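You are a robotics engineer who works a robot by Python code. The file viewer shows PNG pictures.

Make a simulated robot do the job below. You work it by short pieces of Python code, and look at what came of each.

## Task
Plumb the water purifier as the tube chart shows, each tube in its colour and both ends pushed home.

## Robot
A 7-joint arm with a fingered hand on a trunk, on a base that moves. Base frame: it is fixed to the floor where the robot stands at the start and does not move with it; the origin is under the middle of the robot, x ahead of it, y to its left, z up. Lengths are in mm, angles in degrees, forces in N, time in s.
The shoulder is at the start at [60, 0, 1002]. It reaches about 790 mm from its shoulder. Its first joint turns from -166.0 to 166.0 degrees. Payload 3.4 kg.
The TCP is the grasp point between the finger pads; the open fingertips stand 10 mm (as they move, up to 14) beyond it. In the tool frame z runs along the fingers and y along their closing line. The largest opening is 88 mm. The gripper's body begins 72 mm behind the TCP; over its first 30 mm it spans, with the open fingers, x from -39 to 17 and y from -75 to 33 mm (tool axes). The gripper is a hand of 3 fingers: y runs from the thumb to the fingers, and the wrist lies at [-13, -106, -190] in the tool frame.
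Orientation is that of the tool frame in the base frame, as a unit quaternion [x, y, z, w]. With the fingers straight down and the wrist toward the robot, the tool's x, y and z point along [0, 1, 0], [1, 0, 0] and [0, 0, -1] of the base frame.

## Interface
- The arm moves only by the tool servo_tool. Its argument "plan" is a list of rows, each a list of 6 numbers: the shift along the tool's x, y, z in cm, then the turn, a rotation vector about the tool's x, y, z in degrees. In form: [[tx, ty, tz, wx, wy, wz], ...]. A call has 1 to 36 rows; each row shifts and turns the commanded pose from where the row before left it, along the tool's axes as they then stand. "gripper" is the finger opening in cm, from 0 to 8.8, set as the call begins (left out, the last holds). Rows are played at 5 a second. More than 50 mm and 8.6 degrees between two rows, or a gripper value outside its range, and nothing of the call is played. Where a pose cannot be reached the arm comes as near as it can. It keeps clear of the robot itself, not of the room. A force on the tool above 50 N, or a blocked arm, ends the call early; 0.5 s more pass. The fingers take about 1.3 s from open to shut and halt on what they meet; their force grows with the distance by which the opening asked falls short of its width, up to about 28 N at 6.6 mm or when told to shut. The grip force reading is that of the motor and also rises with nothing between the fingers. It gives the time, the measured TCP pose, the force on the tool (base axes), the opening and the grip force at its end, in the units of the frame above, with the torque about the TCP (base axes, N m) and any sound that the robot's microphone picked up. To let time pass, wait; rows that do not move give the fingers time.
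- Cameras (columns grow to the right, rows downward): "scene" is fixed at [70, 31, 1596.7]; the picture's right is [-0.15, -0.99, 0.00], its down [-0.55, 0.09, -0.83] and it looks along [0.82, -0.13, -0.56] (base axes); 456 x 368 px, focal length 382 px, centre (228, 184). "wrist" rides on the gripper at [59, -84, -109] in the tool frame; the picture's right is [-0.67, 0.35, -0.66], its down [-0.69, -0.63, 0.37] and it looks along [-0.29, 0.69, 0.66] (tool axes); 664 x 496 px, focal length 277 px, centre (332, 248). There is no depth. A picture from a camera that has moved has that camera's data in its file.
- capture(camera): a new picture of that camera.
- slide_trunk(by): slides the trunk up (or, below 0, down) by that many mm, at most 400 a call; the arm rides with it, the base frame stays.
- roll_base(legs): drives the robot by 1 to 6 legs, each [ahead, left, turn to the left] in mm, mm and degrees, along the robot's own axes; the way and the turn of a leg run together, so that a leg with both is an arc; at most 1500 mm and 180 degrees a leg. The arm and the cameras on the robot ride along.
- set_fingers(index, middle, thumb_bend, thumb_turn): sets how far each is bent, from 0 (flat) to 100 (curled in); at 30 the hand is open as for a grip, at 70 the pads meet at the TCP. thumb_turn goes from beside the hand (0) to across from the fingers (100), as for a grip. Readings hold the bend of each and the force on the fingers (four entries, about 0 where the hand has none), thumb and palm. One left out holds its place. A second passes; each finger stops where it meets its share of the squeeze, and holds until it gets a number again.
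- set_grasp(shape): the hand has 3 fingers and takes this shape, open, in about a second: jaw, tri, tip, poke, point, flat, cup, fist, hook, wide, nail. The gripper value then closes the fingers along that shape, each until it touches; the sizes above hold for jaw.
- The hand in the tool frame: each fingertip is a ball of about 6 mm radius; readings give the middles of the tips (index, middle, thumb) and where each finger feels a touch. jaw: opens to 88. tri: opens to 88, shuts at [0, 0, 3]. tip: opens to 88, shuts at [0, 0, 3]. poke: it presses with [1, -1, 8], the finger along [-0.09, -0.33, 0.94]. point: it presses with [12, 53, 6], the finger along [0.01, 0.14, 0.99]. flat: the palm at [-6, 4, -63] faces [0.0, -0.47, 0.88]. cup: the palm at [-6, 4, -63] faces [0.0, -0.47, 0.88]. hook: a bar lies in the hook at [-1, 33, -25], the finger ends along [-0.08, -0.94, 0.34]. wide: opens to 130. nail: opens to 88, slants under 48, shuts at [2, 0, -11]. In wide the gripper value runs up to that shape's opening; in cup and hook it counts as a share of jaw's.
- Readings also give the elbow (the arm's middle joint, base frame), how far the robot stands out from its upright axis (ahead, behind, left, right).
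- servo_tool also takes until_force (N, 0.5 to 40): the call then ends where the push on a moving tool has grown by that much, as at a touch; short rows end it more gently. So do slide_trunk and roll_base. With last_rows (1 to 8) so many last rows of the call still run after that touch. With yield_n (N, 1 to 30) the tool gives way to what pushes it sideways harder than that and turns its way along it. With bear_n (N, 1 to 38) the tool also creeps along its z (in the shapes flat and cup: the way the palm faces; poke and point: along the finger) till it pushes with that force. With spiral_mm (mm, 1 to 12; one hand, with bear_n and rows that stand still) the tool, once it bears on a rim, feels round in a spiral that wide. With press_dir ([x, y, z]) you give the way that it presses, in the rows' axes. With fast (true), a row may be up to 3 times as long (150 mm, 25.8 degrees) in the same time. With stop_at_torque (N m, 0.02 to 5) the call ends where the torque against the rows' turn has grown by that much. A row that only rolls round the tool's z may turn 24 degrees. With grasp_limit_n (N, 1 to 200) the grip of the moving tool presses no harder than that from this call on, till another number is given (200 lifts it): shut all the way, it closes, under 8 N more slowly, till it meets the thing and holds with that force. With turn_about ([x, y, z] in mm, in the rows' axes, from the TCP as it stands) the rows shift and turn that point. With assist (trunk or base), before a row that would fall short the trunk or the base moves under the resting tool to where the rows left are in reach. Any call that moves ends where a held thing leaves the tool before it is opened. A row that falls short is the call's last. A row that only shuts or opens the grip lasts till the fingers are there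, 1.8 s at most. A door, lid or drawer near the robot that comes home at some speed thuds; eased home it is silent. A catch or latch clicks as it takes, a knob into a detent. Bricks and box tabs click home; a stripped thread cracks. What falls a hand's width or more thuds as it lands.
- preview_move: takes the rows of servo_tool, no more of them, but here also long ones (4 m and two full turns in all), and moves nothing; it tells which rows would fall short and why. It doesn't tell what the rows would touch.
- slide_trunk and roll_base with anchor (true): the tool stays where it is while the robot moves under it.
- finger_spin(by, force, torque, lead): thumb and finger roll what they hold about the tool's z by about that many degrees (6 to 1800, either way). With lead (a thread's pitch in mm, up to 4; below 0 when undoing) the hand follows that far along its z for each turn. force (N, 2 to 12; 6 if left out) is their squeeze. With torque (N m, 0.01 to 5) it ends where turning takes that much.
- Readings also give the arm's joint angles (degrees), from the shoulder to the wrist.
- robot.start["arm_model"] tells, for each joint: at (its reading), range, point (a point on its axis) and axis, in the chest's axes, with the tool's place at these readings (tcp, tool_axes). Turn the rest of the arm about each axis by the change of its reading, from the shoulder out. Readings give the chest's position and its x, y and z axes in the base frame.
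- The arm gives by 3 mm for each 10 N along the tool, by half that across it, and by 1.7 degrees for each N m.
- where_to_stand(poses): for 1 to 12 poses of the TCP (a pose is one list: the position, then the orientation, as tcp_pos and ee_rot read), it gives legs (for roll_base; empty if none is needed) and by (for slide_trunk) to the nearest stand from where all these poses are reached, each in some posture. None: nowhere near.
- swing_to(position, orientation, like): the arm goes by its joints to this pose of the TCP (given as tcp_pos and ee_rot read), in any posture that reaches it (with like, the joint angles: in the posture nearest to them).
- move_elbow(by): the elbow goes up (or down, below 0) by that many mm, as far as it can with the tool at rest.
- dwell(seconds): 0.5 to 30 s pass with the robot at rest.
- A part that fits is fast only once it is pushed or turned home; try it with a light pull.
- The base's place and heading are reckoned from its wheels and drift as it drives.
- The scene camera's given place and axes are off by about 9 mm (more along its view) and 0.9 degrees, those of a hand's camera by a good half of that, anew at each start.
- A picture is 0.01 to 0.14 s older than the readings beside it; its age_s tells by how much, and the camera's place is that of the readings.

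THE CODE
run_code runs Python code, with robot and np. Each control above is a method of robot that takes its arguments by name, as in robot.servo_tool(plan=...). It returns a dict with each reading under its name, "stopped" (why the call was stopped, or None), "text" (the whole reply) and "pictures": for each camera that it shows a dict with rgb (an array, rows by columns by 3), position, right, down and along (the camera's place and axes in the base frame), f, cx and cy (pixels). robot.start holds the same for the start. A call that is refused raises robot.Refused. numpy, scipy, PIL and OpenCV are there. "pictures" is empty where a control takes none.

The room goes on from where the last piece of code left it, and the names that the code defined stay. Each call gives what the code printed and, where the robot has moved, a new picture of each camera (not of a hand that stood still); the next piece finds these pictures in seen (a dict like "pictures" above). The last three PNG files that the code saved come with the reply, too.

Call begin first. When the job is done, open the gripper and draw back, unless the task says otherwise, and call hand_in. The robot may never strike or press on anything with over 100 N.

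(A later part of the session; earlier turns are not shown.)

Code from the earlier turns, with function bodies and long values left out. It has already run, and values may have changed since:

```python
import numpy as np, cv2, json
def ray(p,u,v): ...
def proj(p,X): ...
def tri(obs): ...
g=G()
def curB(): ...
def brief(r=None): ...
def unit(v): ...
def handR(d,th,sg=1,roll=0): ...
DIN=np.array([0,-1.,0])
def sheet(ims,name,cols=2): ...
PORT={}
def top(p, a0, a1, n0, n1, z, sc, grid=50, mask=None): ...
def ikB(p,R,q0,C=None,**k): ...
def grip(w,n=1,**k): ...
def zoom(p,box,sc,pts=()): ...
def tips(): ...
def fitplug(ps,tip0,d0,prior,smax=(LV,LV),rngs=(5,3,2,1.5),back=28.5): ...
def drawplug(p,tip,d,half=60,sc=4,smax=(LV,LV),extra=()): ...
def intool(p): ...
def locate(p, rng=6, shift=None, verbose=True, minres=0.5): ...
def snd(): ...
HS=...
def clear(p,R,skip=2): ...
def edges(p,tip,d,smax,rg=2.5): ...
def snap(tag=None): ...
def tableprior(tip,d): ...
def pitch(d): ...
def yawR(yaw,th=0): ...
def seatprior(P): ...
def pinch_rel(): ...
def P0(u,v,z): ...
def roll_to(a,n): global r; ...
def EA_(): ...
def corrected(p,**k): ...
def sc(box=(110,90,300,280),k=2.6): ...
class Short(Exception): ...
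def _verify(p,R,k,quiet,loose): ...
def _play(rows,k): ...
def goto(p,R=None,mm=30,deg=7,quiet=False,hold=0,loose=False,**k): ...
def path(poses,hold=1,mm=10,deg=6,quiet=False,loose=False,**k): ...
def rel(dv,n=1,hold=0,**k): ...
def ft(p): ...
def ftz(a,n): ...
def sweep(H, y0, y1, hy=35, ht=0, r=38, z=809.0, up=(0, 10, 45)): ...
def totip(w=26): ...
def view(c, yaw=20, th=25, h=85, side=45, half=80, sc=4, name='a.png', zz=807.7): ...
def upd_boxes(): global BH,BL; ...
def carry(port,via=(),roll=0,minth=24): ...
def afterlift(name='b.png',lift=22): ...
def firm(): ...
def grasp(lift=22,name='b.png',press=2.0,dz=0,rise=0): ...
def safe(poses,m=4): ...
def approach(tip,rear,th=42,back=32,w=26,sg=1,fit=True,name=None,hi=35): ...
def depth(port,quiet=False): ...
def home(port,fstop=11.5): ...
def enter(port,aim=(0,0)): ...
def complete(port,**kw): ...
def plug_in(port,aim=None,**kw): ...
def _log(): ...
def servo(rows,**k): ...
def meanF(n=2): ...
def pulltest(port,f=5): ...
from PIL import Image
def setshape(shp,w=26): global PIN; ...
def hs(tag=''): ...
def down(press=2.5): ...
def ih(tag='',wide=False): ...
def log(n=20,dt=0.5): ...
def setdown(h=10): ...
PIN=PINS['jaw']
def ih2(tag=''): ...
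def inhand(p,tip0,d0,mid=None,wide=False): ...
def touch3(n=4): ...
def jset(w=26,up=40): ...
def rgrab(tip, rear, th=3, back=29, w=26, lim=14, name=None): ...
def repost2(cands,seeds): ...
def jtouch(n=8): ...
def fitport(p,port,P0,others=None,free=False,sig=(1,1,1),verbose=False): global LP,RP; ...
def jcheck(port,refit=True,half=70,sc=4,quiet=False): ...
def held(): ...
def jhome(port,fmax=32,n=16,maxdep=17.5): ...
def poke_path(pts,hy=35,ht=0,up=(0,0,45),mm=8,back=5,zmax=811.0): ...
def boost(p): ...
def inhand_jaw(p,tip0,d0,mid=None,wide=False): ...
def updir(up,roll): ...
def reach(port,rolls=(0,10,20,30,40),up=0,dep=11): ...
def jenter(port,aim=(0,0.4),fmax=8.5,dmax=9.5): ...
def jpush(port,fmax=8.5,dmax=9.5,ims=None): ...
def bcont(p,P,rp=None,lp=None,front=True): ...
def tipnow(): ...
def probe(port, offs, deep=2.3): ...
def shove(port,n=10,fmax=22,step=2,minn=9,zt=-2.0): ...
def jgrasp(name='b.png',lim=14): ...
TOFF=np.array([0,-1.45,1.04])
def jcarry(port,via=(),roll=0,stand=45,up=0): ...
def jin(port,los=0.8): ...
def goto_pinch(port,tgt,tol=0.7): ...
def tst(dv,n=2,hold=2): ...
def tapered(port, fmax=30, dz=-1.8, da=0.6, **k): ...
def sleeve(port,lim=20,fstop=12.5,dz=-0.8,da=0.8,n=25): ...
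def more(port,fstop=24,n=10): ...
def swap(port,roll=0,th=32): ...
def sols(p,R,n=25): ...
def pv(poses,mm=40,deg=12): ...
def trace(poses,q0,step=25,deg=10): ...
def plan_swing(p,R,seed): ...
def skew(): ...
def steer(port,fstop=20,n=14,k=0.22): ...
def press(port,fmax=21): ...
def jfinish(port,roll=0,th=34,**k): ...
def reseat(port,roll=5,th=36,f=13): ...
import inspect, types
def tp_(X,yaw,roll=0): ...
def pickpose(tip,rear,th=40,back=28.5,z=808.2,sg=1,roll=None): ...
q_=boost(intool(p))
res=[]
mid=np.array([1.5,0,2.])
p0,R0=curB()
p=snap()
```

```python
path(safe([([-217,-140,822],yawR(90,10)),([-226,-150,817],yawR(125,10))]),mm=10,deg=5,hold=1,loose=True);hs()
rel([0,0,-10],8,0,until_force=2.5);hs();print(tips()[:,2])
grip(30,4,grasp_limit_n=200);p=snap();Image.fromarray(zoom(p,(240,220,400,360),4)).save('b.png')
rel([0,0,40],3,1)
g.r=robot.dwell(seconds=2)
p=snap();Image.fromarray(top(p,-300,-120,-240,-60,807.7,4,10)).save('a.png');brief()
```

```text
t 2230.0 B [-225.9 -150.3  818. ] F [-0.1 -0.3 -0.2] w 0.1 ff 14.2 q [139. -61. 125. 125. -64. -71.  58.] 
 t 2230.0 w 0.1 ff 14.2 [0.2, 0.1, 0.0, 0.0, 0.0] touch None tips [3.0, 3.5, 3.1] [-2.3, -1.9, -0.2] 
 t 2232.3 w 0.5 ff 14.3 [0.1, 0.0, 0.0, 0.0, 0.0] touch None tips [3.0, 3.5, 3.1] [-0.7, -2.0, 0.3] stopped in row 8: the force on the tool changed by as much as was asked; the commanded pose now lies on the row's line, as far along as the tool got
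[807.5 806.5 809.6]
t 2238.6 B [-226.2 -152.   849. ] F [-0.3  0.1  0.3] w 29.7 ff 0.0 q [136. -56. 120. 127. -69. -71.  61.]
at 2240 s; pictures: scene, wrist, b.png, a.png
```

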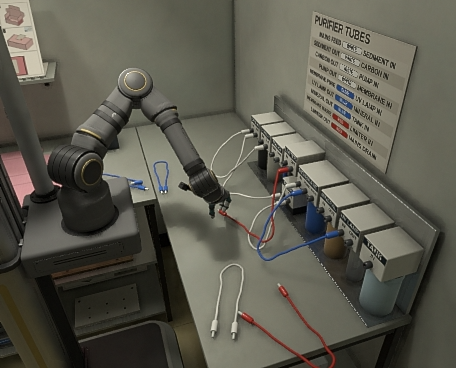

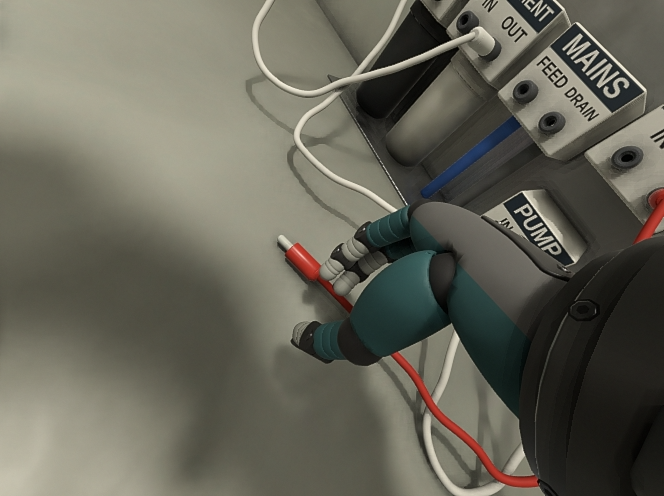

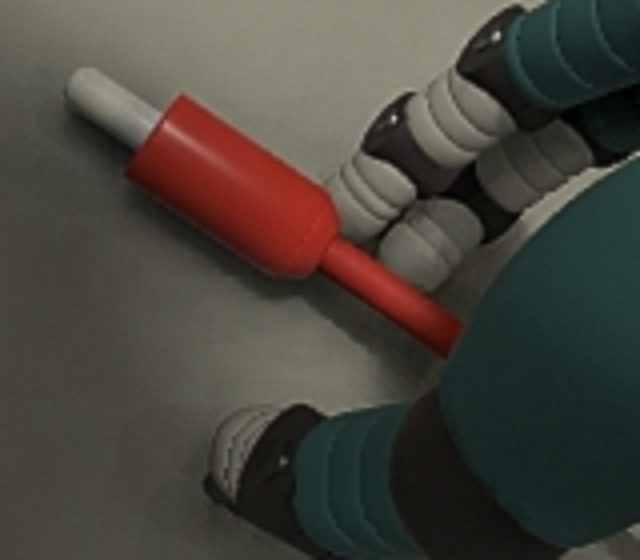

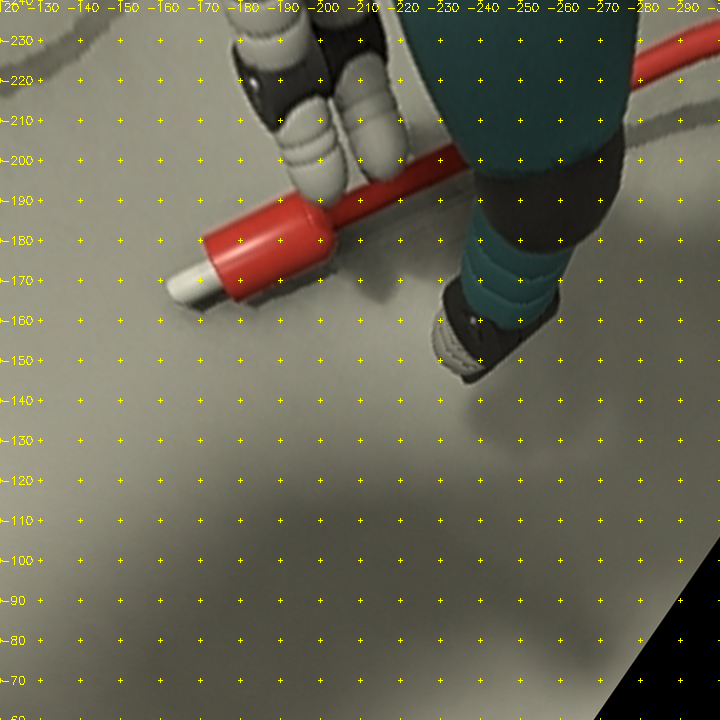

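```python
g.proll=-1.5
g.dir=unit([np.cos(np.radians(4)),0,np.sin(np.radians(4))]);g.tip=np.array([0,-0.5,3.2])+g.dir*26
reach('Dr',rolls=(0,5,10,15),dep=9)
reach('Fe',rolls=(0,5,10,15),dep=9)
reach('Li',rolls=(0,5,10,15),dep=9)
reach('Si',rolls=(0,5,10,15),dep=9)
print(HS)
```

```text
Dr 0 0.0 [146. -80. 108.  27.  32.  92.  99.] (12.0, 3, 11) [ -60.4 -324.  1151.7] 571.0
Dr 5 0.0 [144. -78. 110.  34.  34.  88.  96.] (11.3, 4, 13) [ -77.5 -324.  1160.2] 566.0
Dr 10 0.0 [144. -75. 111.  39.  38.  86.  93.] (8.4, 4, 13) [ -95.3 -324.  1167.1] 561.0
Dr 15 0.0 [144. -74. 111.  42.  42.  84.  90.] (6.2, 4, 13) [-113.6 -324.  1172.5] 557.0
Fe 0 14.3 [144. -83.  97.  23.  43.  97. 101.] (11.0, 2, 12) [ -22.3 -324.  1151.7] 585.0
Fe 5 7.6 [153. -83. 100.   9.  47. 100. 105.] (9.2, 2, 12) [ -39.4 -324.  1160.2] 579.0
Fe 10 0.0 [148. -80. 106.  22.  45.  94. 100.] (7.6, 2, 12) [ -57.2 -324.  1167.1] 573.0
Fe 15 0.0 [145. -77. 109.  32.  45.  90.  97.] (6.2, 2, 12) [ -75.5 -324.  1172.5] 568.0
Li 0 0.0 [144. -74. 110.  43.  27.  83.  91.] (5.0, 2, 33) [-117.2 -324.  1171.8] 556.0
Li 5 0.0 [144. -72. 110.  45.  32.  83.  88.] (2.3, 2, 33) [-134.3 -324.  1180.3] 553.0
Li 10 0.0 [145. -71. 110.  47.  36.  82.  85.] (-0.5, 2, 33) [-152.1 -324.  1187.2] 551.0
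Li 15 0.0 [146. -70. 110.  49.  41.  82.  83.] (-3.3, 2, 33) [-170.4 -324.  1192.6] 549.0
Si 0 54.6 [144. -83. 108.  10.  35. 104. 112.] (5.0, 2, 31) [  72.2 -325.6 1151. ] 629.0
Si 5 46.6 [145. -83. 108.  10.  40. 102. 112.] (2.3, 2, 31) [  55.1 -325.6 1159.5] 621.0
Si 10 38.9 [146. -82. 108.  10.  45. 101. 111.] (-0.5, 2, 31) [  37.3 -325.6 1166.4] 613.0
Si 15 31.1 [148. -82. 107.  10.  50.  99. 111.] (-3.3, 2, 31) [  19.  -325.6 1171.8] 606.0
[((0, 14, 3), 9), ((0, -14, 3), 9), ((3, 28, -20), 11), ((0, -30, -20), 12), ((3, 40, -45), 13), ((0, -40, -45), 18), ((-10, 38, -45), 13), ((-8, 25, -75), 22), ((-11, -5, -87), 29), ((-11, -45, -87), 29), ((-12, -55, -120), 38), ((-13, -80, -155), 42), ((-13, -106, -190), 48), ((66, -96, -122), 26), ((40, -90, -135), 16)]
at 2240 s; pictures: none, as the robot has not moved
```

```python
goto([-205,-160,880],yawR(115,6),quiet=True)
roll_to(-256,246)
im=view((-182,-176),yaw=115,th=8,h=70,side=35,half=60,name='a.png')
```

```text
leg [27.1 -5.7  0.4]
None [922.3, 314.6, -79.7] [484.0, 272.0, 275.0, 265.0] [-255.7  246.3 1105.4]
t 2244.9 B [-208.  -184.5  880.1] F [-0.4  0.6 -0.2] w 29.7 ff 0.0 q [122. -49. 114. 133. -66. -59.  71.]
at 2248 s; pictures: scene, wrist, a.png
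```

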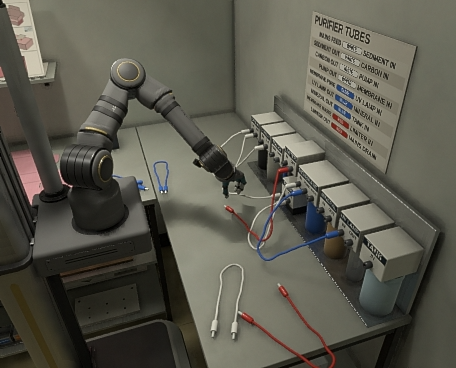

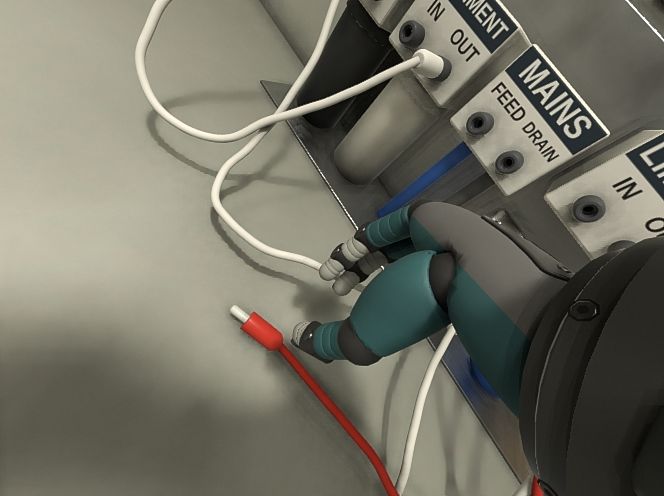

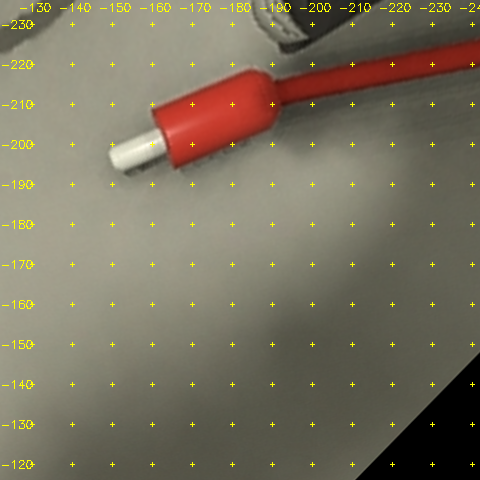

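```python
p=snap();tp2,d2,c=fitplug([p],np.array([-149,-196,807.7]),unit([42,17,0]),tableprior,smax=(22,8),rngs=(7,4,2,1.5));print(tp2,d2,c)
im=approach(tp2[:2],(tp2-d2*44)[:2],th=4,back=27,name='c.png',hi=25,w=25)
i2=jgrasp();print(i2)
```

```text
[-148.9 -198.2  807.6] [ 0.9  0.4 -0. ] 1.4697215335924838
clear (36.7, 5, 'table') (61.7, 5, 'table')
t 2252.5 B [-173.5 -210.6  823.1] F [-0.5 -0.   0.6] w 26.3 ff 0.1 q [122. -59. 124. 128. -48. -53.  69.] 
fit [-149.4 -200.6  807.6] [53.  21.7 -0.2] 7.0
[ 0.6  3.  -1.5] [807.7 806.6 807.1]
down t 2257.5 w 25.4 ff 0.1 [0.0, 0.0, 0.0, 0.0, 2.4] touch [None, None, [0.7, -21.0, 10.7]] tips [5.5, 18.8, 3.1] [0.1, -18.9, 2.3] stopped in row 10: the force on the tool changed by as much as was asked; the commanded pose now lies on the row's line, as far along as the tool got
shut t 2259.2 w 12.3 ff 14.0 [7.3, 5.0, 0.1, 0.0, 12.1] touch [[5.0, 8.8, 3.3], [-10.0, 7.3, 3.4], [0.3, -5.8, 1.9]] tips [5.5, 12.1, 3.5] [0.0, -10.0, 2.0] 
on table: tip [27.2  1.3  3.8] pitch 4.1 yaw 4.6 c 6.0
touch [ 5.   8.8  3.1 -9.1  7.7  2.8  0.2 -5.8  2.2] yaw 4.4 mid [0.1 1.3 2.6] axis there [ 0.3 -0.9  1.9]
inhand [26.9  1.7  4.3] 4.9 c 4.9 w 12.3 ff 13.9
True
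at 2262 s; pictures: scene, wrist, c.png, b.png
```

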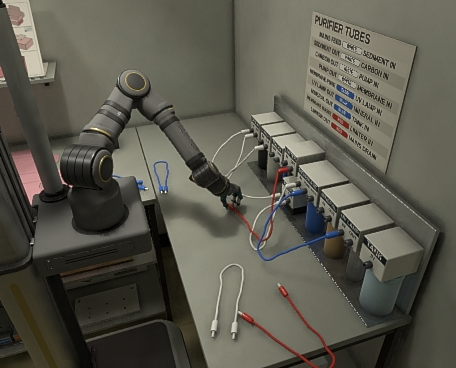

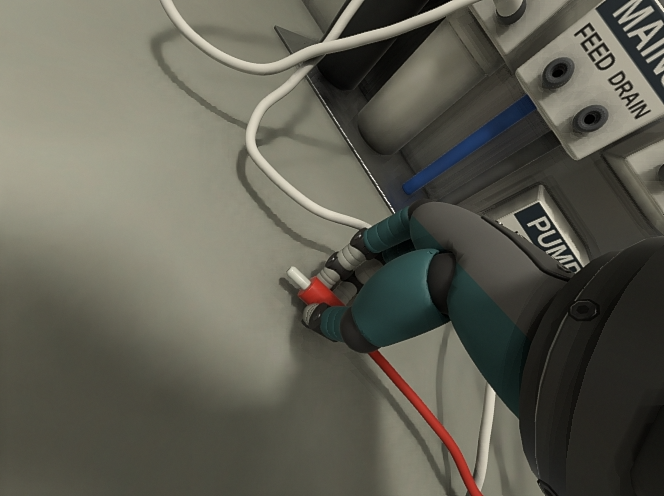

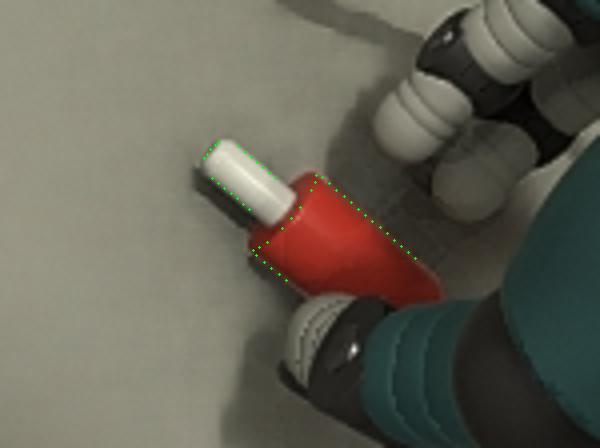

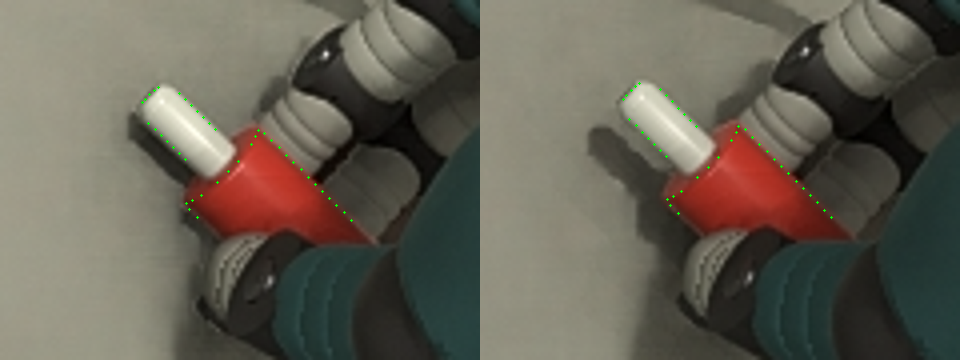

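```python
print(TOFF);TOFF=np.array([0,-0.7,0.0])
ps=[tp_([-160,-195,826],90),tp_([-175,-205,830],45),tp_([-180,-215,840],10)]
Q,e,m,dq=trace([curB()]+ps,g.r['joint angles']);print(e,m.round(0),dq,Q[-1].round(0))
path(safe(ps),mm=8,deg=4,hold=1);print(held(),snd());hs()
if held() and g.r['gripper_width']>10:
    path(safe([tp_([-172,-255,920],3,3),tp_([-170,-295,962],2,4)]),mm=10,deg=4,hold=1);hs()
    ok=jcarry('Dr',roll=5);print(ok)
```

```text
[ 0.  -1.4  1. ]
0.0016772285676255765 [ 43.  23.  17.  12. 117.  61.  75.] 31.28529632673175 [101. -61. 122. 116.  22.  35.  93.]
t 2268.6 B [-186.5 -187.8  842. ] F [-0.5 -0.  -0.2] w 11.6 ff 13.8 q [112. -49. 135. 115.  -7.  33. 115.] 
True []
 t 2268.6 w 11.6 ff 13.8 [7.6, 4.5, 0.1, 0.0, 11.9] touch [[4.3, 7.5, 2.2], [-9.6, 6.6, 2.6], [0.2, -6.6, 1.4]] tips [3.7, 11.1, 3.5] [0.3, -10.8, 2.1] 
t 2272.7 B [-170.6 -268.9  965.7] F [-0.2  0.5 -0.4] w 11.3 ff 14.2 q [119. -46. 126.  91.   3.  59. 100.] 
 t 2272.7 w 11.3 ff 14.2 [7.4, 4.5, 0.0, 0.0, 12.1] touch [[3.6, 8.9, 2.4], [-8.9, 7.3, 3.2], [0.2, -6.4, 2.1]] tips [3.7, 11.1, 3.5] [0.3, -10.8, 2.1] 
t 2274.9 B [-168.8 -294.5  961.4] F [-0.  -0.2  0.4] w 11.3 ff 13.8 q [125. -51. 128.  82.   6.  63. 100.] 
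touch [ 4.4  7.7  2.9 -9.   7.9  3.3  0.3 -7.2  2.2] yaw -0.6 mid [-0.1  0.3  2.6] was [0.1 1.3 2.6] 4.4
located [-168.6 -366.   959.8]
off [ 0.6 46.4  5.7] dir [ 1.  16.3] | hand [25.8  0.1 -1.9] -11.5 c 24.1 | P [-167.7 -366.5  959.9] 23.0 | F [-0.2 -0.  -0.1] ff 13.9 w 11.7 
off [ 0.6 16.1 -1.6] dir [0.8 5.8] | hand [25.8 -0.6 -4.6] -17.2 c 11.1 | P [-165.9 -367.   962.4] 10.9 | F [ 0.4 -0.4  0.6] ff 14.3 w 11.3 
True
at 2286 s; pictures: scene, wrist, b.png
```

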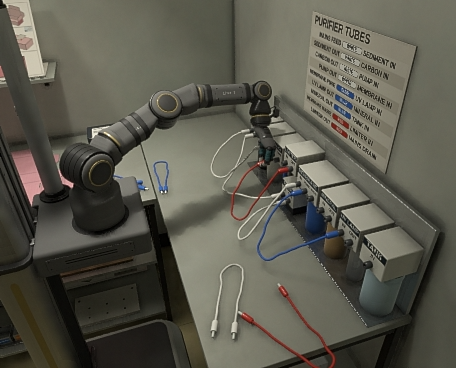

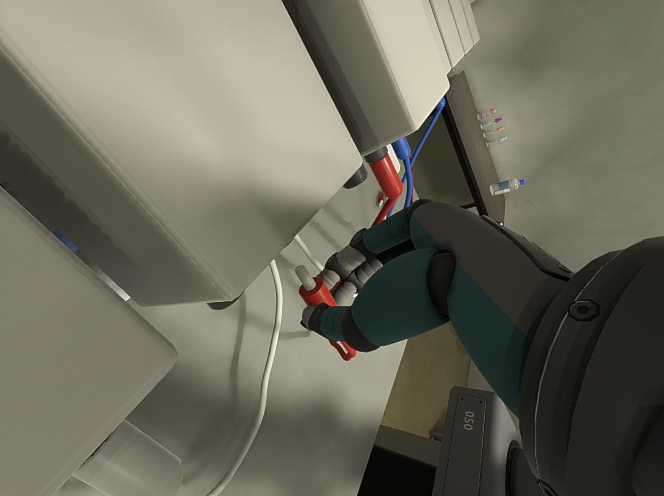

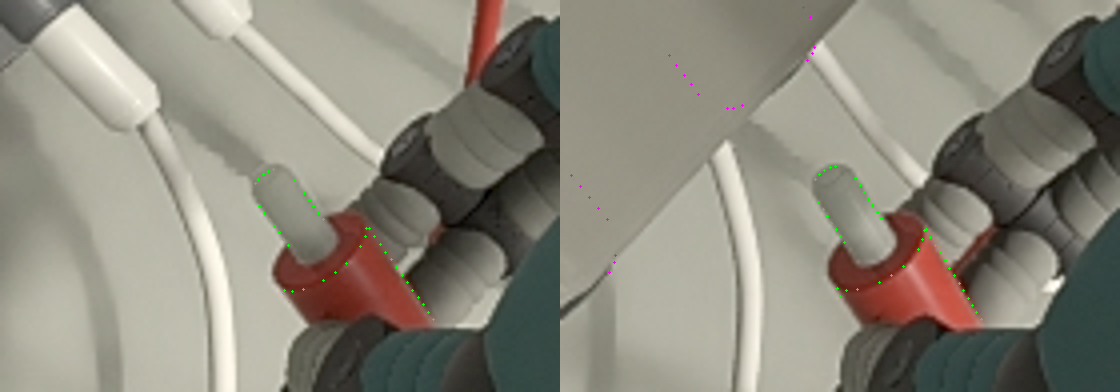

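```python
def refit(pits=(-35,-25,-15,-5,5,15,25),show='b.png'):
    p=snap();q_=boost(intool(p));res=[];mid=g.jmid
    def pr(tip,d):
        c=tip+d*((mid-tip)@d);return np.concatenate([(c-mid)/0.6,[(d[1]-g.jyaw)*57.3/1.5]])
    for pit in pits:
        d=unit([np.cos(np.radians(pit)),g.jyaw,np.sin(np.radians(pit))])
        t1,d1,c=fitplug([q_],mid+d*26,d,pr,smax=(20,4),rngs=(4,2.5,1.5))
        e,gm=edges(q_,t1,d1,(20,4),rg=0.8);c+=np.sum(1-np.clip(gm/30,0,1));res.append((c,t1,d1))
    res.sort(key=lambda x:x[0]);c,g.tip,g.dir=res[0];g.c=c
    print('refit',g.tip,'pitch',pitch(g.dir),'yaw',round(g.dir[1]*57.3,1),'c',round(c,1),'w',g.r['gripper_width'],g.r['finger_force'],'t',g.r['time'])
    im=drawplug(intool(p),g.tip,g.dir,half=60,smax=(20,4))
    if show: Image.fromarray(im).save(show)
    return im
rel([0,14,0],2,0)
R=handR(DIN,9,1,5);goto(g.P0+[0,42,-12],R,mm=8,deg=5,hold=2)
refit()
im=jcheck('Dr',refit=False);Image.fromarray(im).save('a.png');hs()
f=locate(g.last,verbose=False,minres=0.35);print(f(PORT['Dr']) if f else None)
```

```text
t 2288.6 B [-169.1 -323.3  949.9] F [ 0.3 -0.2  0.4] w 11.3 ff 14.0 q [127. -61. 122.  72.  16.  67. 102.] 
refit [25.7 -0.7 -5. ] pitch -18.3 yaw 1.5 c 13.7 w 11.3 14.0 t 2288.6
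off [-0.7 18.  -0.8] dir [-4.1 25.8] | hand [25.7 -0.7 -5. ] -18.3 c 0 | P [-168.6 -366.   959.5] 5.6 | F [ 0.2 -0.4 -0.1] ff 14.0 w 11.3 
 t 2288.6 w 11.3 ff 14.0 [7.7, 4.0, 0.0, 0.0, 11.7] touch [[4.4, 8.5, 3.2], [-10.0, 6.9, 4.0], [0.1, -6.6, 1.7]] tips [5.0, 10.7, 3.3] [0.1, -11.0, 1.9] 
locate: too few 0
None
at 2289 s; pictures: scene, wrist, b.png, a.png
```

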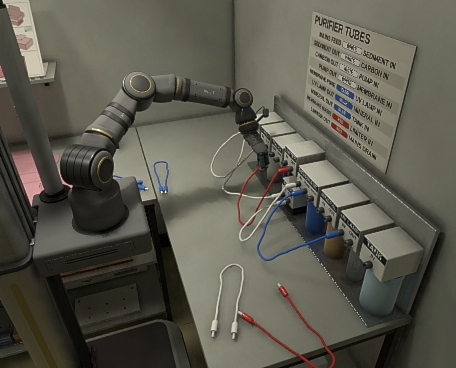

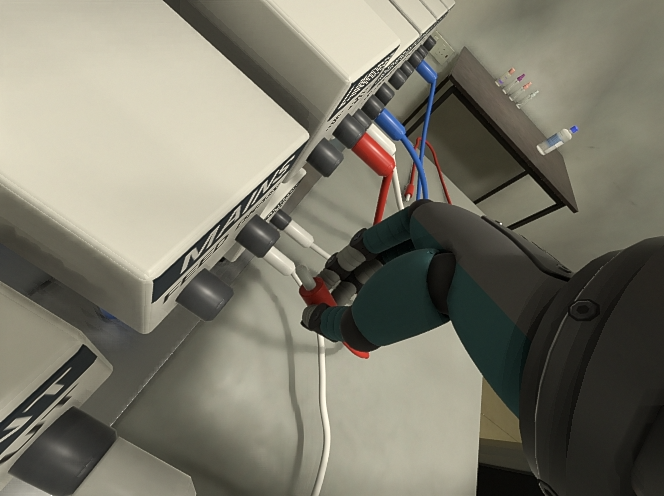

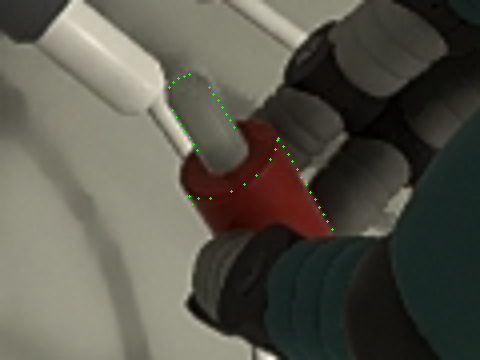

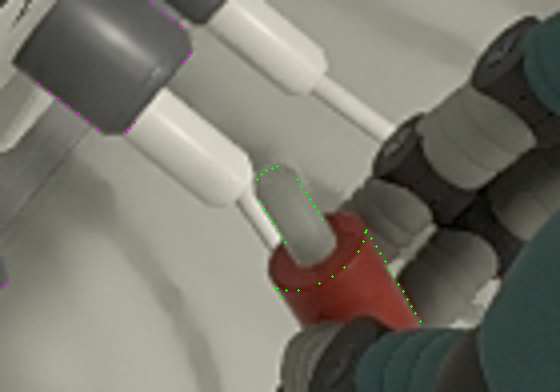

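```python
def nosedown(port,P,th=9,extra=0):
    R=handR(DIN,th,1,0);gm=g.tip-g.dir*26
    a=P+[0,10,-15.5]-R@g.tip;b=P+[0,-3.5,-15.5]-R@g.tip
    e=P+[0,-4.5+26,-11.3+extra]-R@gm;e[0]=b[0]
    print('clear',clear(b,R),clear(e,R),'rise',e-b)
    goto(a,R,mm=6,deg=4,hold=1,quiet=True);goto(b,R,mm=5,hold=2,quiet=True)
    ims=[jcheck(port,refit=False)]
    o=g.off;corr=np.array([-o[0],0,0]);e=e+corr*0.8
    goto(b+corr*0.8+[0,0,2],R,hold=1,quiet=True)
    goto(e,R,mm=2.5,hold=2,quiet=True);brief();ims.append(zoom(snap(),(230,215,370,313),4))
    rel([0,0,-1.5],1,0);rel([0,14,0],2,1)
    ims.append(cv2.resize(refit(pits=(-12,-4,4,12,20),show=None),(560,392)))
    sheet(ims,'a.png',3)
g.P=np.array([-168.4,-366.2,959.5]);g.P0=g.P.copy()
nosedown('Dr',g.P.copy(),9)
```

```text
clear (13.5, 5, 11) (15.7, 3, 11) rise [ 0.   1.9 16.1]
off [ -0.1  -2.7 -14. ] dir [-1.6 26.1] | hand [25.7 -0.7 -5. ] -18.3 c 0 | P [-167.4 -365.8  959. ] 10.3 | F [ 0.  -0.1 -0. ] ff 14.3 w 11.9 
t 2293.4 B [-169.3 -344.2  950.8] F [-0.2  0.5 -2.8] w 11.8 ff 13.8 q [130. -67. 121.  63.  15.  71. 103.] 
refit [27.8 -1.6  0.4] pitch -7.6 yaw 1.2 c 16.0 w 10.9 13.8 t 2296.5
at 2297 s; pictures: scene, wrist, a.png
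```

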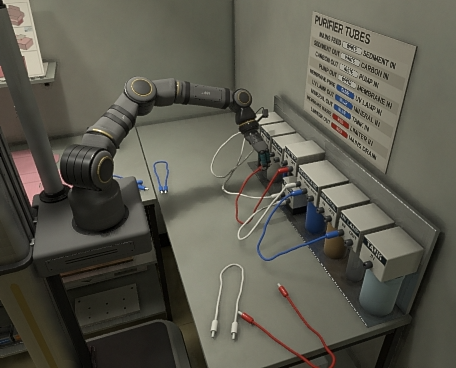

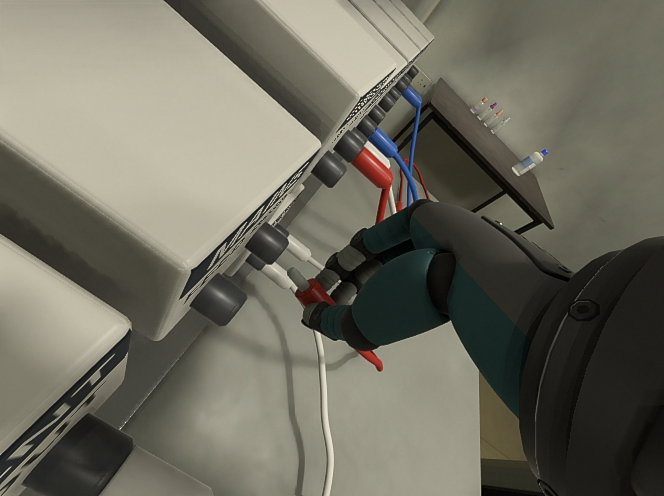

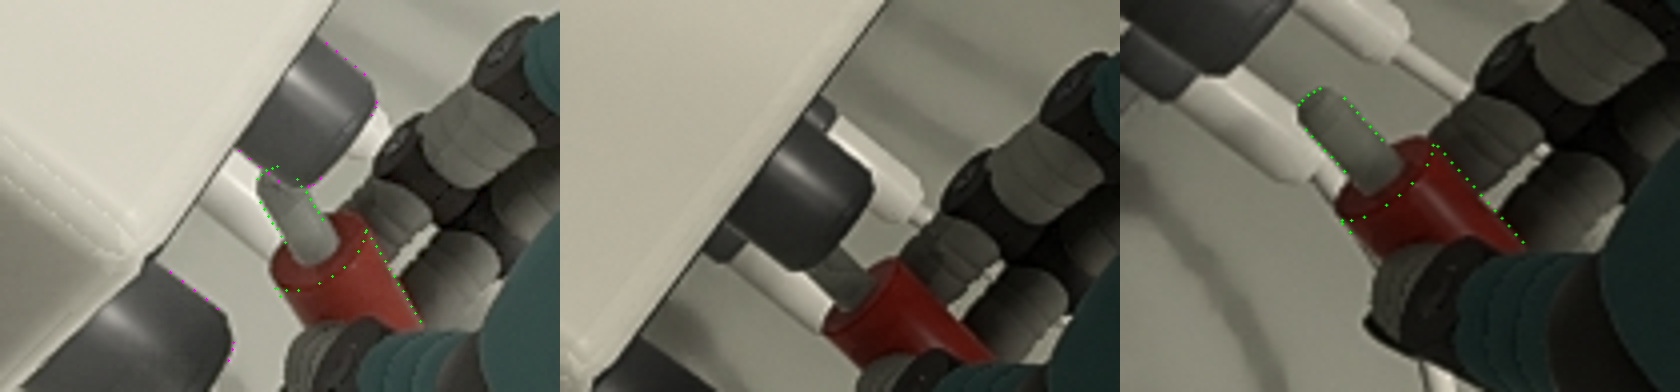

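```python
hs();g.jmid=g.jmid+[0,0,0.8]
refit(pits=(-12,-4,4),show=None)
nosedown('Dr',np.array([-168.0,-366.0,959.3]),9,extra=4.5);hs()
```

```text
t 2296.5 w 10.9 ff 13.8 [7.5, 3.4, 0.1, 0.0, 11.2] touch [[5.3, 8.0, 3.2], [-9.1, 6.2, 4.6], [0.2, -6.3, 2.8]] tips [5.0, 10.7, 3.3] [1.0, -10.4, 2.0] 
refit [27.7 -1.5  0.5] pitch -8.3 yaw 0.7 c 12.4 w 10.9 13.8 t 2296.5
clear (16.7, 3, 11) (18.0, 3, 11) rise [ 0.   0.2 16.4]
off [  0.2  -1.4 -15.2] dir [-0.4 17. ] | hand [27.7 -1.5  0.5] -8.3 c 0 | P [-168.1 -366.1  959.1] 6.5 | F [ 0.2 -0.7 -0.3] ff 14.2 w 10.9 
t 2301.2 B [-169.3 -342.1  954.1] F [-1.3  0.4 -0.6] w 0.2 ff 0.0 q [129. -66. 120.  63.  16.  72. 102.] STOP:stopped in row 7: the held thing left the tool; the commanded pose is now the measured one
t 2301.2 B [-169.3 -342.1  954.1] F [-1.3  0.4 -0.6] w 0.2 ff 0.0 q [129. -66. 120.  63.  16.  72. 102.] STOP:stopped in row 7: the held thing left the tool; the commanded pose is now the measured one
refit [22.3  0.8 12.9] pitch 23.1 yaw 2.4 c 23.6 w 0.0 13.7 t 2304.6
 t 2304.6 w 0.0 ff 13.7 [0.0, 0.0, 0.0, 0.1, 0.1] touch None tips [3.5, -1.0, 2.3] [-3.7, 2.1, 1.2]
at 2305 s; pictures: scene, wrist, a.png
```

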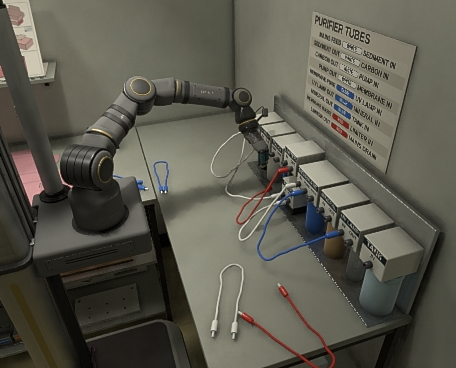

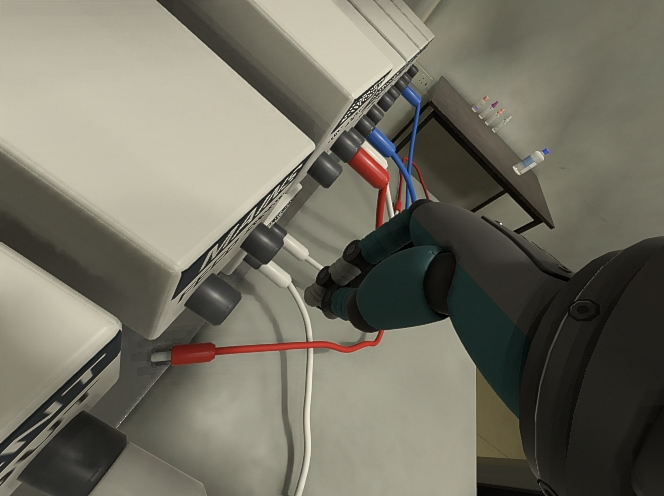

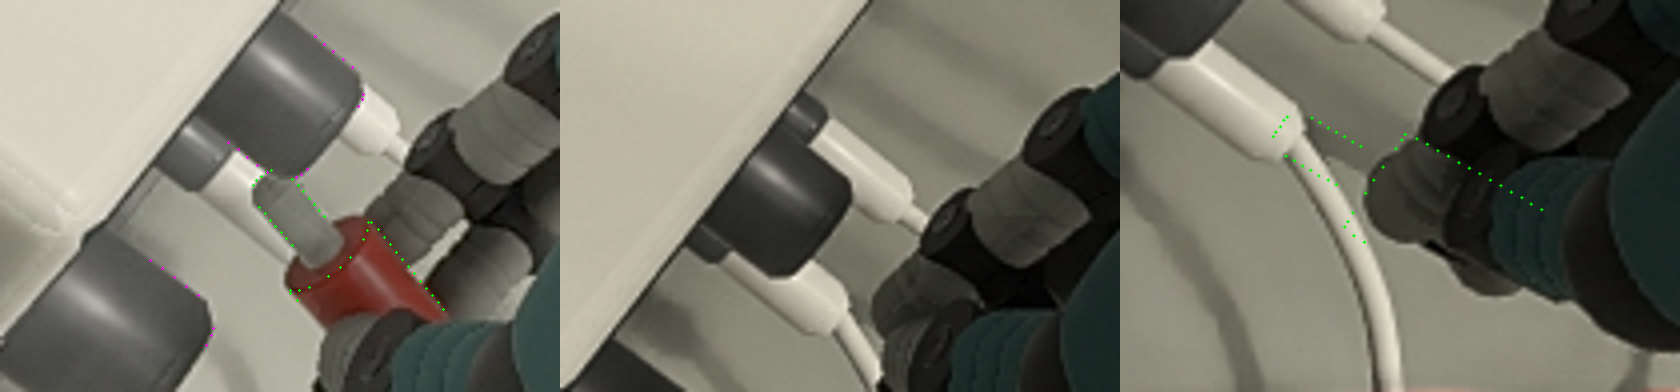

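```python
print(snd());g.falls=['red in transit 10cm','red at Dr 14cm']
rel([0,40,0],2,0);grip(22,1,grasp_limit_n=200)
goto([-175,-250,930],yawR(35,25),hold=2)
p=snap();Image.fromarray(top(p,-300,-60,-400,-160,807.7,4,20)).save('a.png')
Image.fromarray(sc((150,120,400,340),3)).save('c.png')
```

```text
[]
t 2309.7 B [-173.4 -251.6  929.9] F [-0.   0.3  0.3] w 20.0 ff 0.1 q [100. -41. 116. 126.   9.   6.  86.]
at 2310 s; pictures: scene, wrist, a.png, c.png
```

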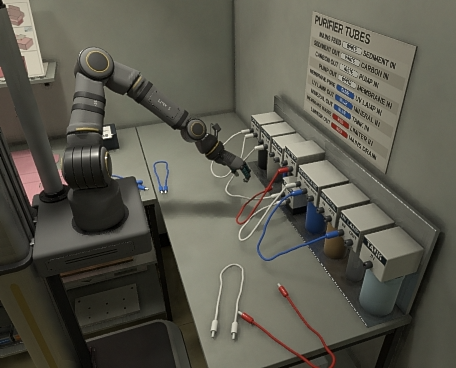

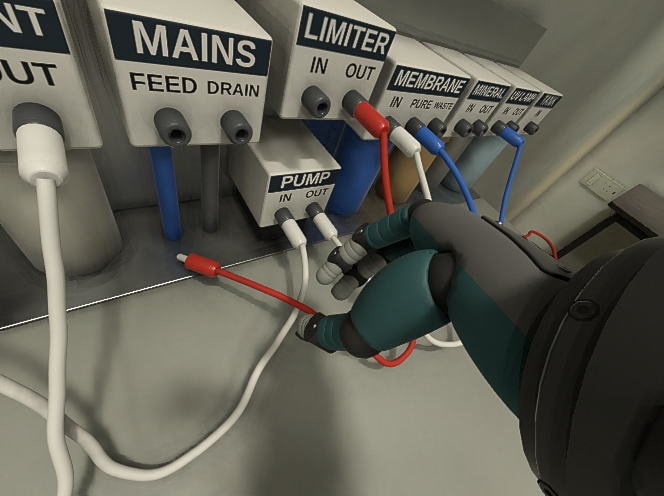

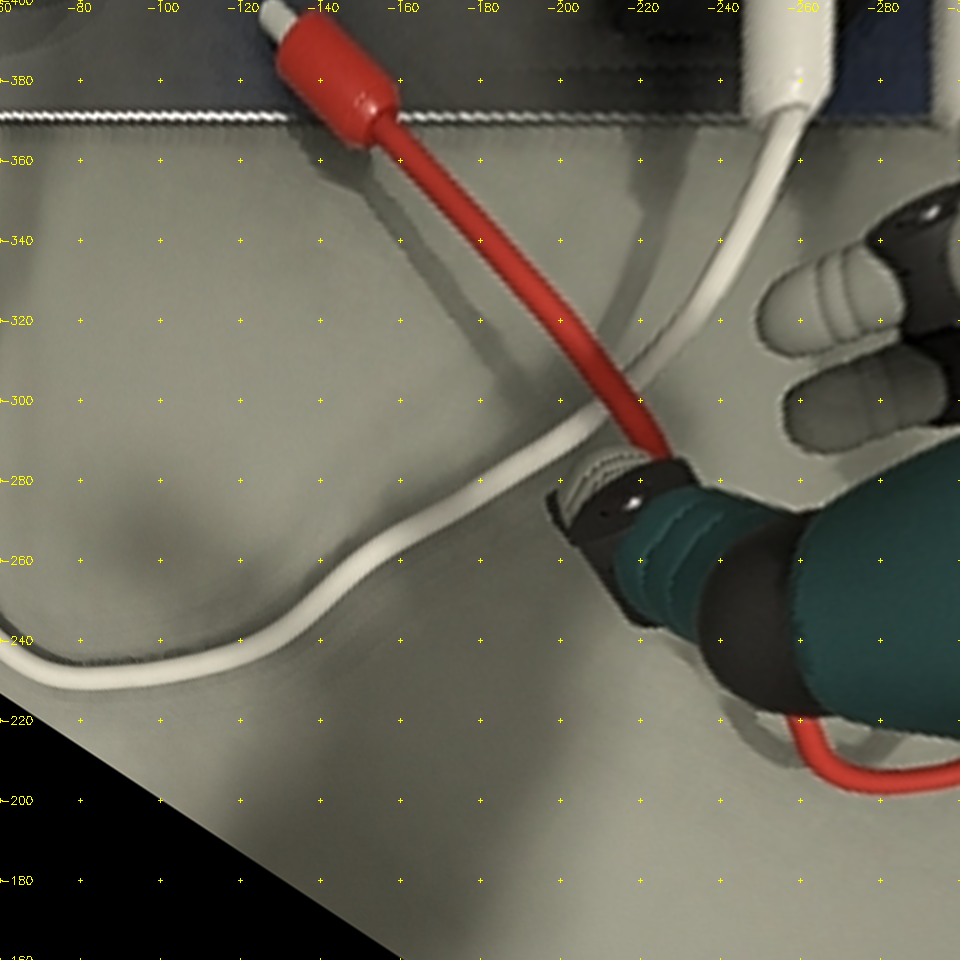

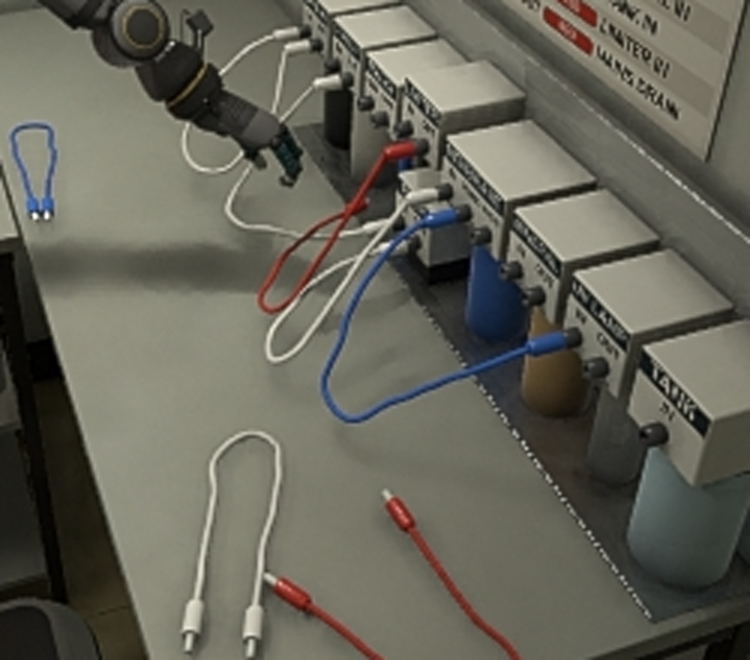

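```python
pA=g.last
goto([-150,-270,900],yawR(10,25),hold=2)
pB=snap()
sheet([zoom(pA,(160,220,340,340),4),zoom(pB,(160,160,340,280),4)],'a.png',2)
```

```text
t 2310.9 B [-149.6 -269.3  901.3] F [-0.1  0.  -0.2] w 20.0 ff 0.0 q [ 99. -64. 114. 107.  22.  33. 108.]
at 2311 s; pictures: scene, wrist, a.png
```

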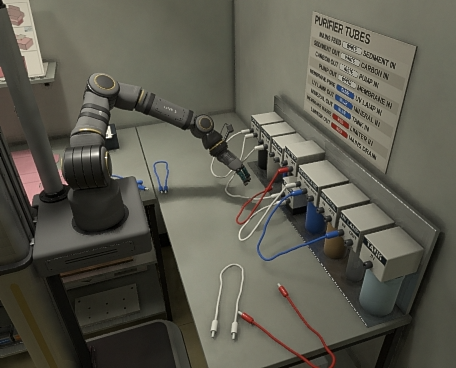

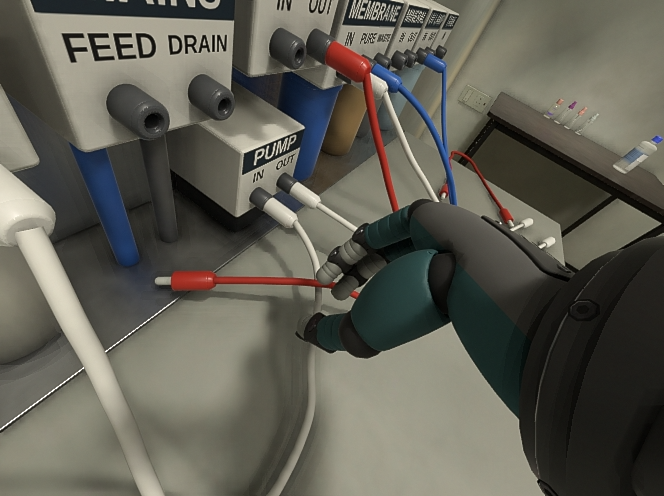

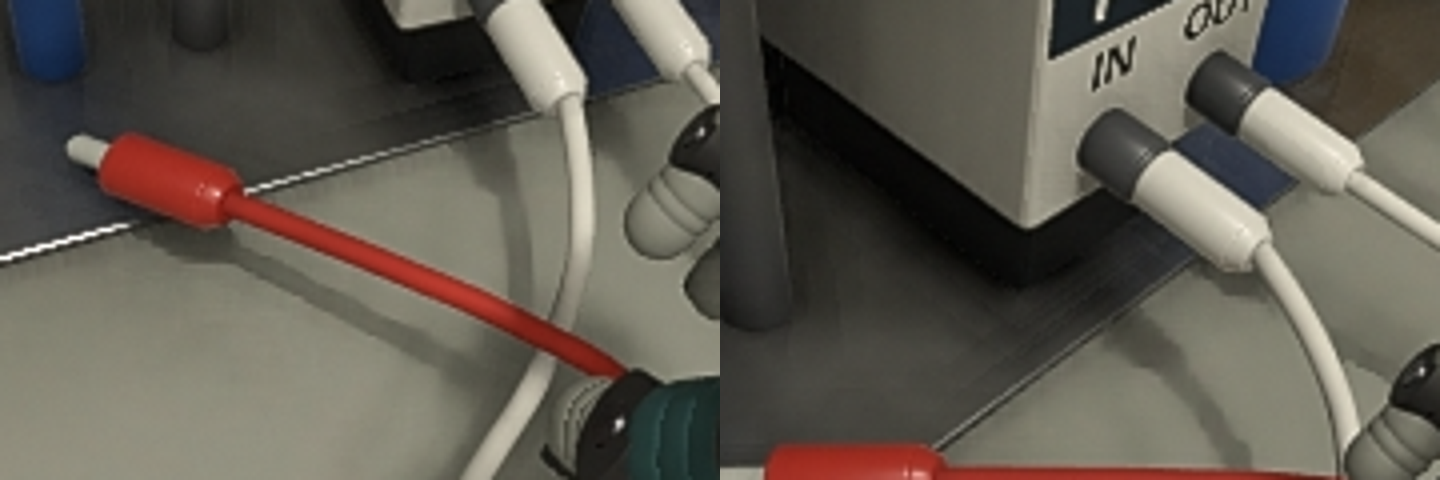

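```python
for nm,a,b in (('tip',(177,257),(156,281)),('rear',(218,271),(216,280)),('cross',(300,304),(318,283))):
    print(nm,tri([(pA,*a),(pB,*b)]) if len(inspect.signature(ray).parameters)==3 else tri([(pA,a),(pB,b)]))
```

```text
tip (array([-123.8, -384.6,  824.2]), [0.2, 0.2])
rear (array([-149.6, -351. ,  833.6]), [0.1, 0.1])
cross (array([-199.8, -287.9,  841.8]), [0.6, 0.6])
at 2311 s; pictures: none, as the robot has not moved
```

```python
rel([0,30,20],2,0)
setshape('tip',20)
X=np.array([-178.5,-314.5,840.0])
for yaw in (30,38,48):
    for th in (20,30,40):
        R=yawR(yaw,th);t=X-R@PIN;q,e,_=ikB(t,R,g.r['joint angles']);print(yaw,th,clear(t,R),round(e,1),q.round(0))
R=yawR(38,30);t=X-R@PIN
goto(t-R[:,2]*22,R,hold=2,mm=15)
pC=snap();im=zoom(pC,(200,200,400,360),4).copy()
for Y in (X,[-149.6,-351,833.6],[-199.8,-287.9,841.8]):
    uv=(np.array(proj(pC,np.array(Y)))+0.5-[200,200])*4;cv2.circle(im,(int(uv[0]),int(uv[1])),4,(0,255,0),-1)
Image.fromarray(im).save('a.png')
```

```text
30 20 (3.4, 2, 29) 0.0 [116. -66. 124. 103.  41.  15.  67.]
30 30 (5.1, 2, 29) 0.0 [119. -61. 132. 110.  30.  -2.  81.]
30 40 (7.3, 2, 29) 0.0 [118. -63. 132. 115.  18. -15. 102.]
38 20 (2.2, 2, 29) 0.0 [121. -61. 129. 106.  56.   7.  41.]
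38 30 (2.4, 2, 29) 0.0 [123. -58. 133. 112.  -5. -10. 106.]
38 40 (3.6, 2, 29) 0.0 [121. -63. 132. 117.   1. -24. 111.]
48 20 (3.2, 2, 29) 0.0 [130. -53. 139. 109. -25.  -5. 105.]
48 30 (1.3, 2, 29) 0.0 [124. -60. 131. 114. -24. -21. 117.]
48 40 (0.5, 2, 29) 0.0 [124. -64. 131. 117. -13. -34. 115.]
t 2316.7 B [-187.6 -308.4  861.7] F [0.5 0.9 0.3] w 21.9 ff 0.1 q [126. -51. 136. 116.  10. -10.  84.]
at 2317 s; pictures: scene, wrist, a.png
```

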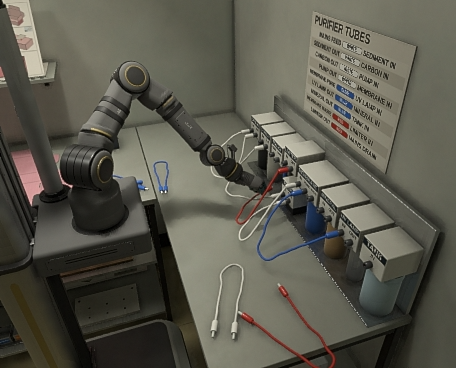

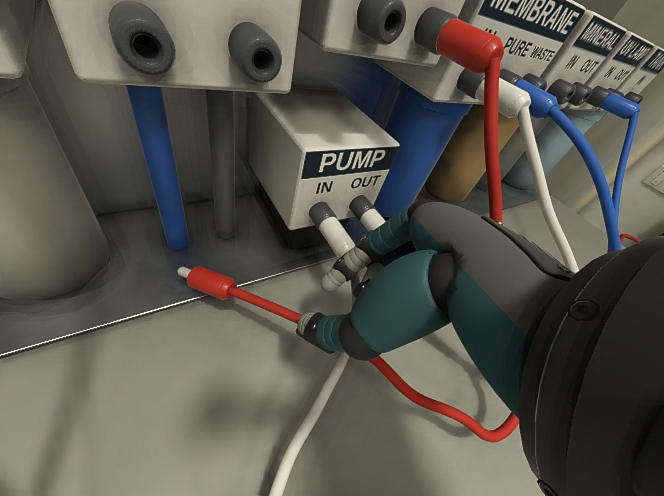

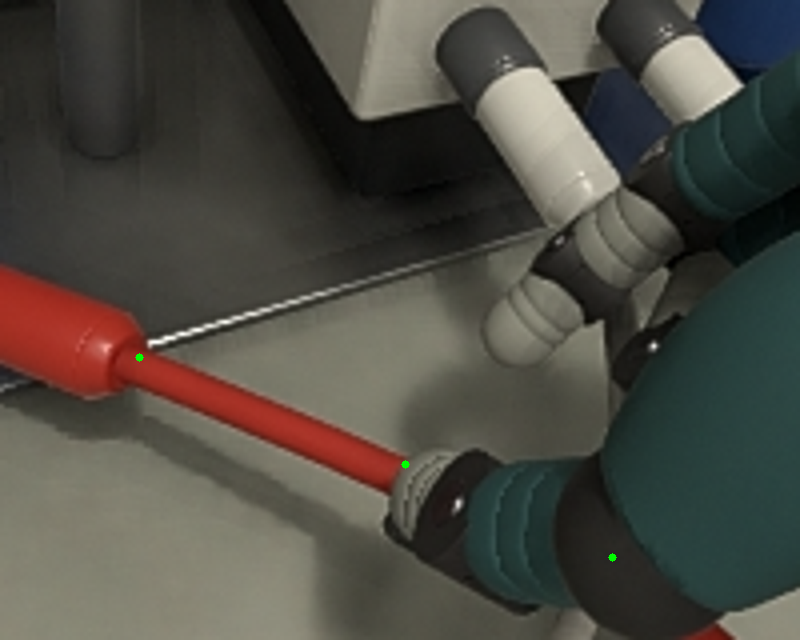

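```python
X=np.array([-172.5,-320.5,837.0]);R=yawR(36,30);t=X-R@PIN;print(clear(t,R))
goto(t-R[:,2]*14,R,mm=8,hold=1,quiet=True);goto(t,R,mm=5,hold=2)
im0=zoom(snap(),(220,220,400,360),4)
grip(0,3,grasp_limit_n=10);hs()
rel([0,12,10],3,2);im1=zoom(snap(),(220,220,400,360),4)
sheet([im0,im1],'a.png',2)
```

```text
(2.1, 4, 29)
t 2318.8 B [-175.7 -318.8  839.8] F [0.3 1.1 0.8] w 21.9 ff 0.0 q [125. -58. 136. 110.  15.  -7.  86.] 
 t 2321.1 w 0.0 ff 10.1 [0.0, 0.1, 0.0, 0.1, 0.0] touch None tips [1.1, 5.3, 3.6] [-0.1, -9.1, 2.7]
at 2322 s; pictures: scene, wrist, a.png
```

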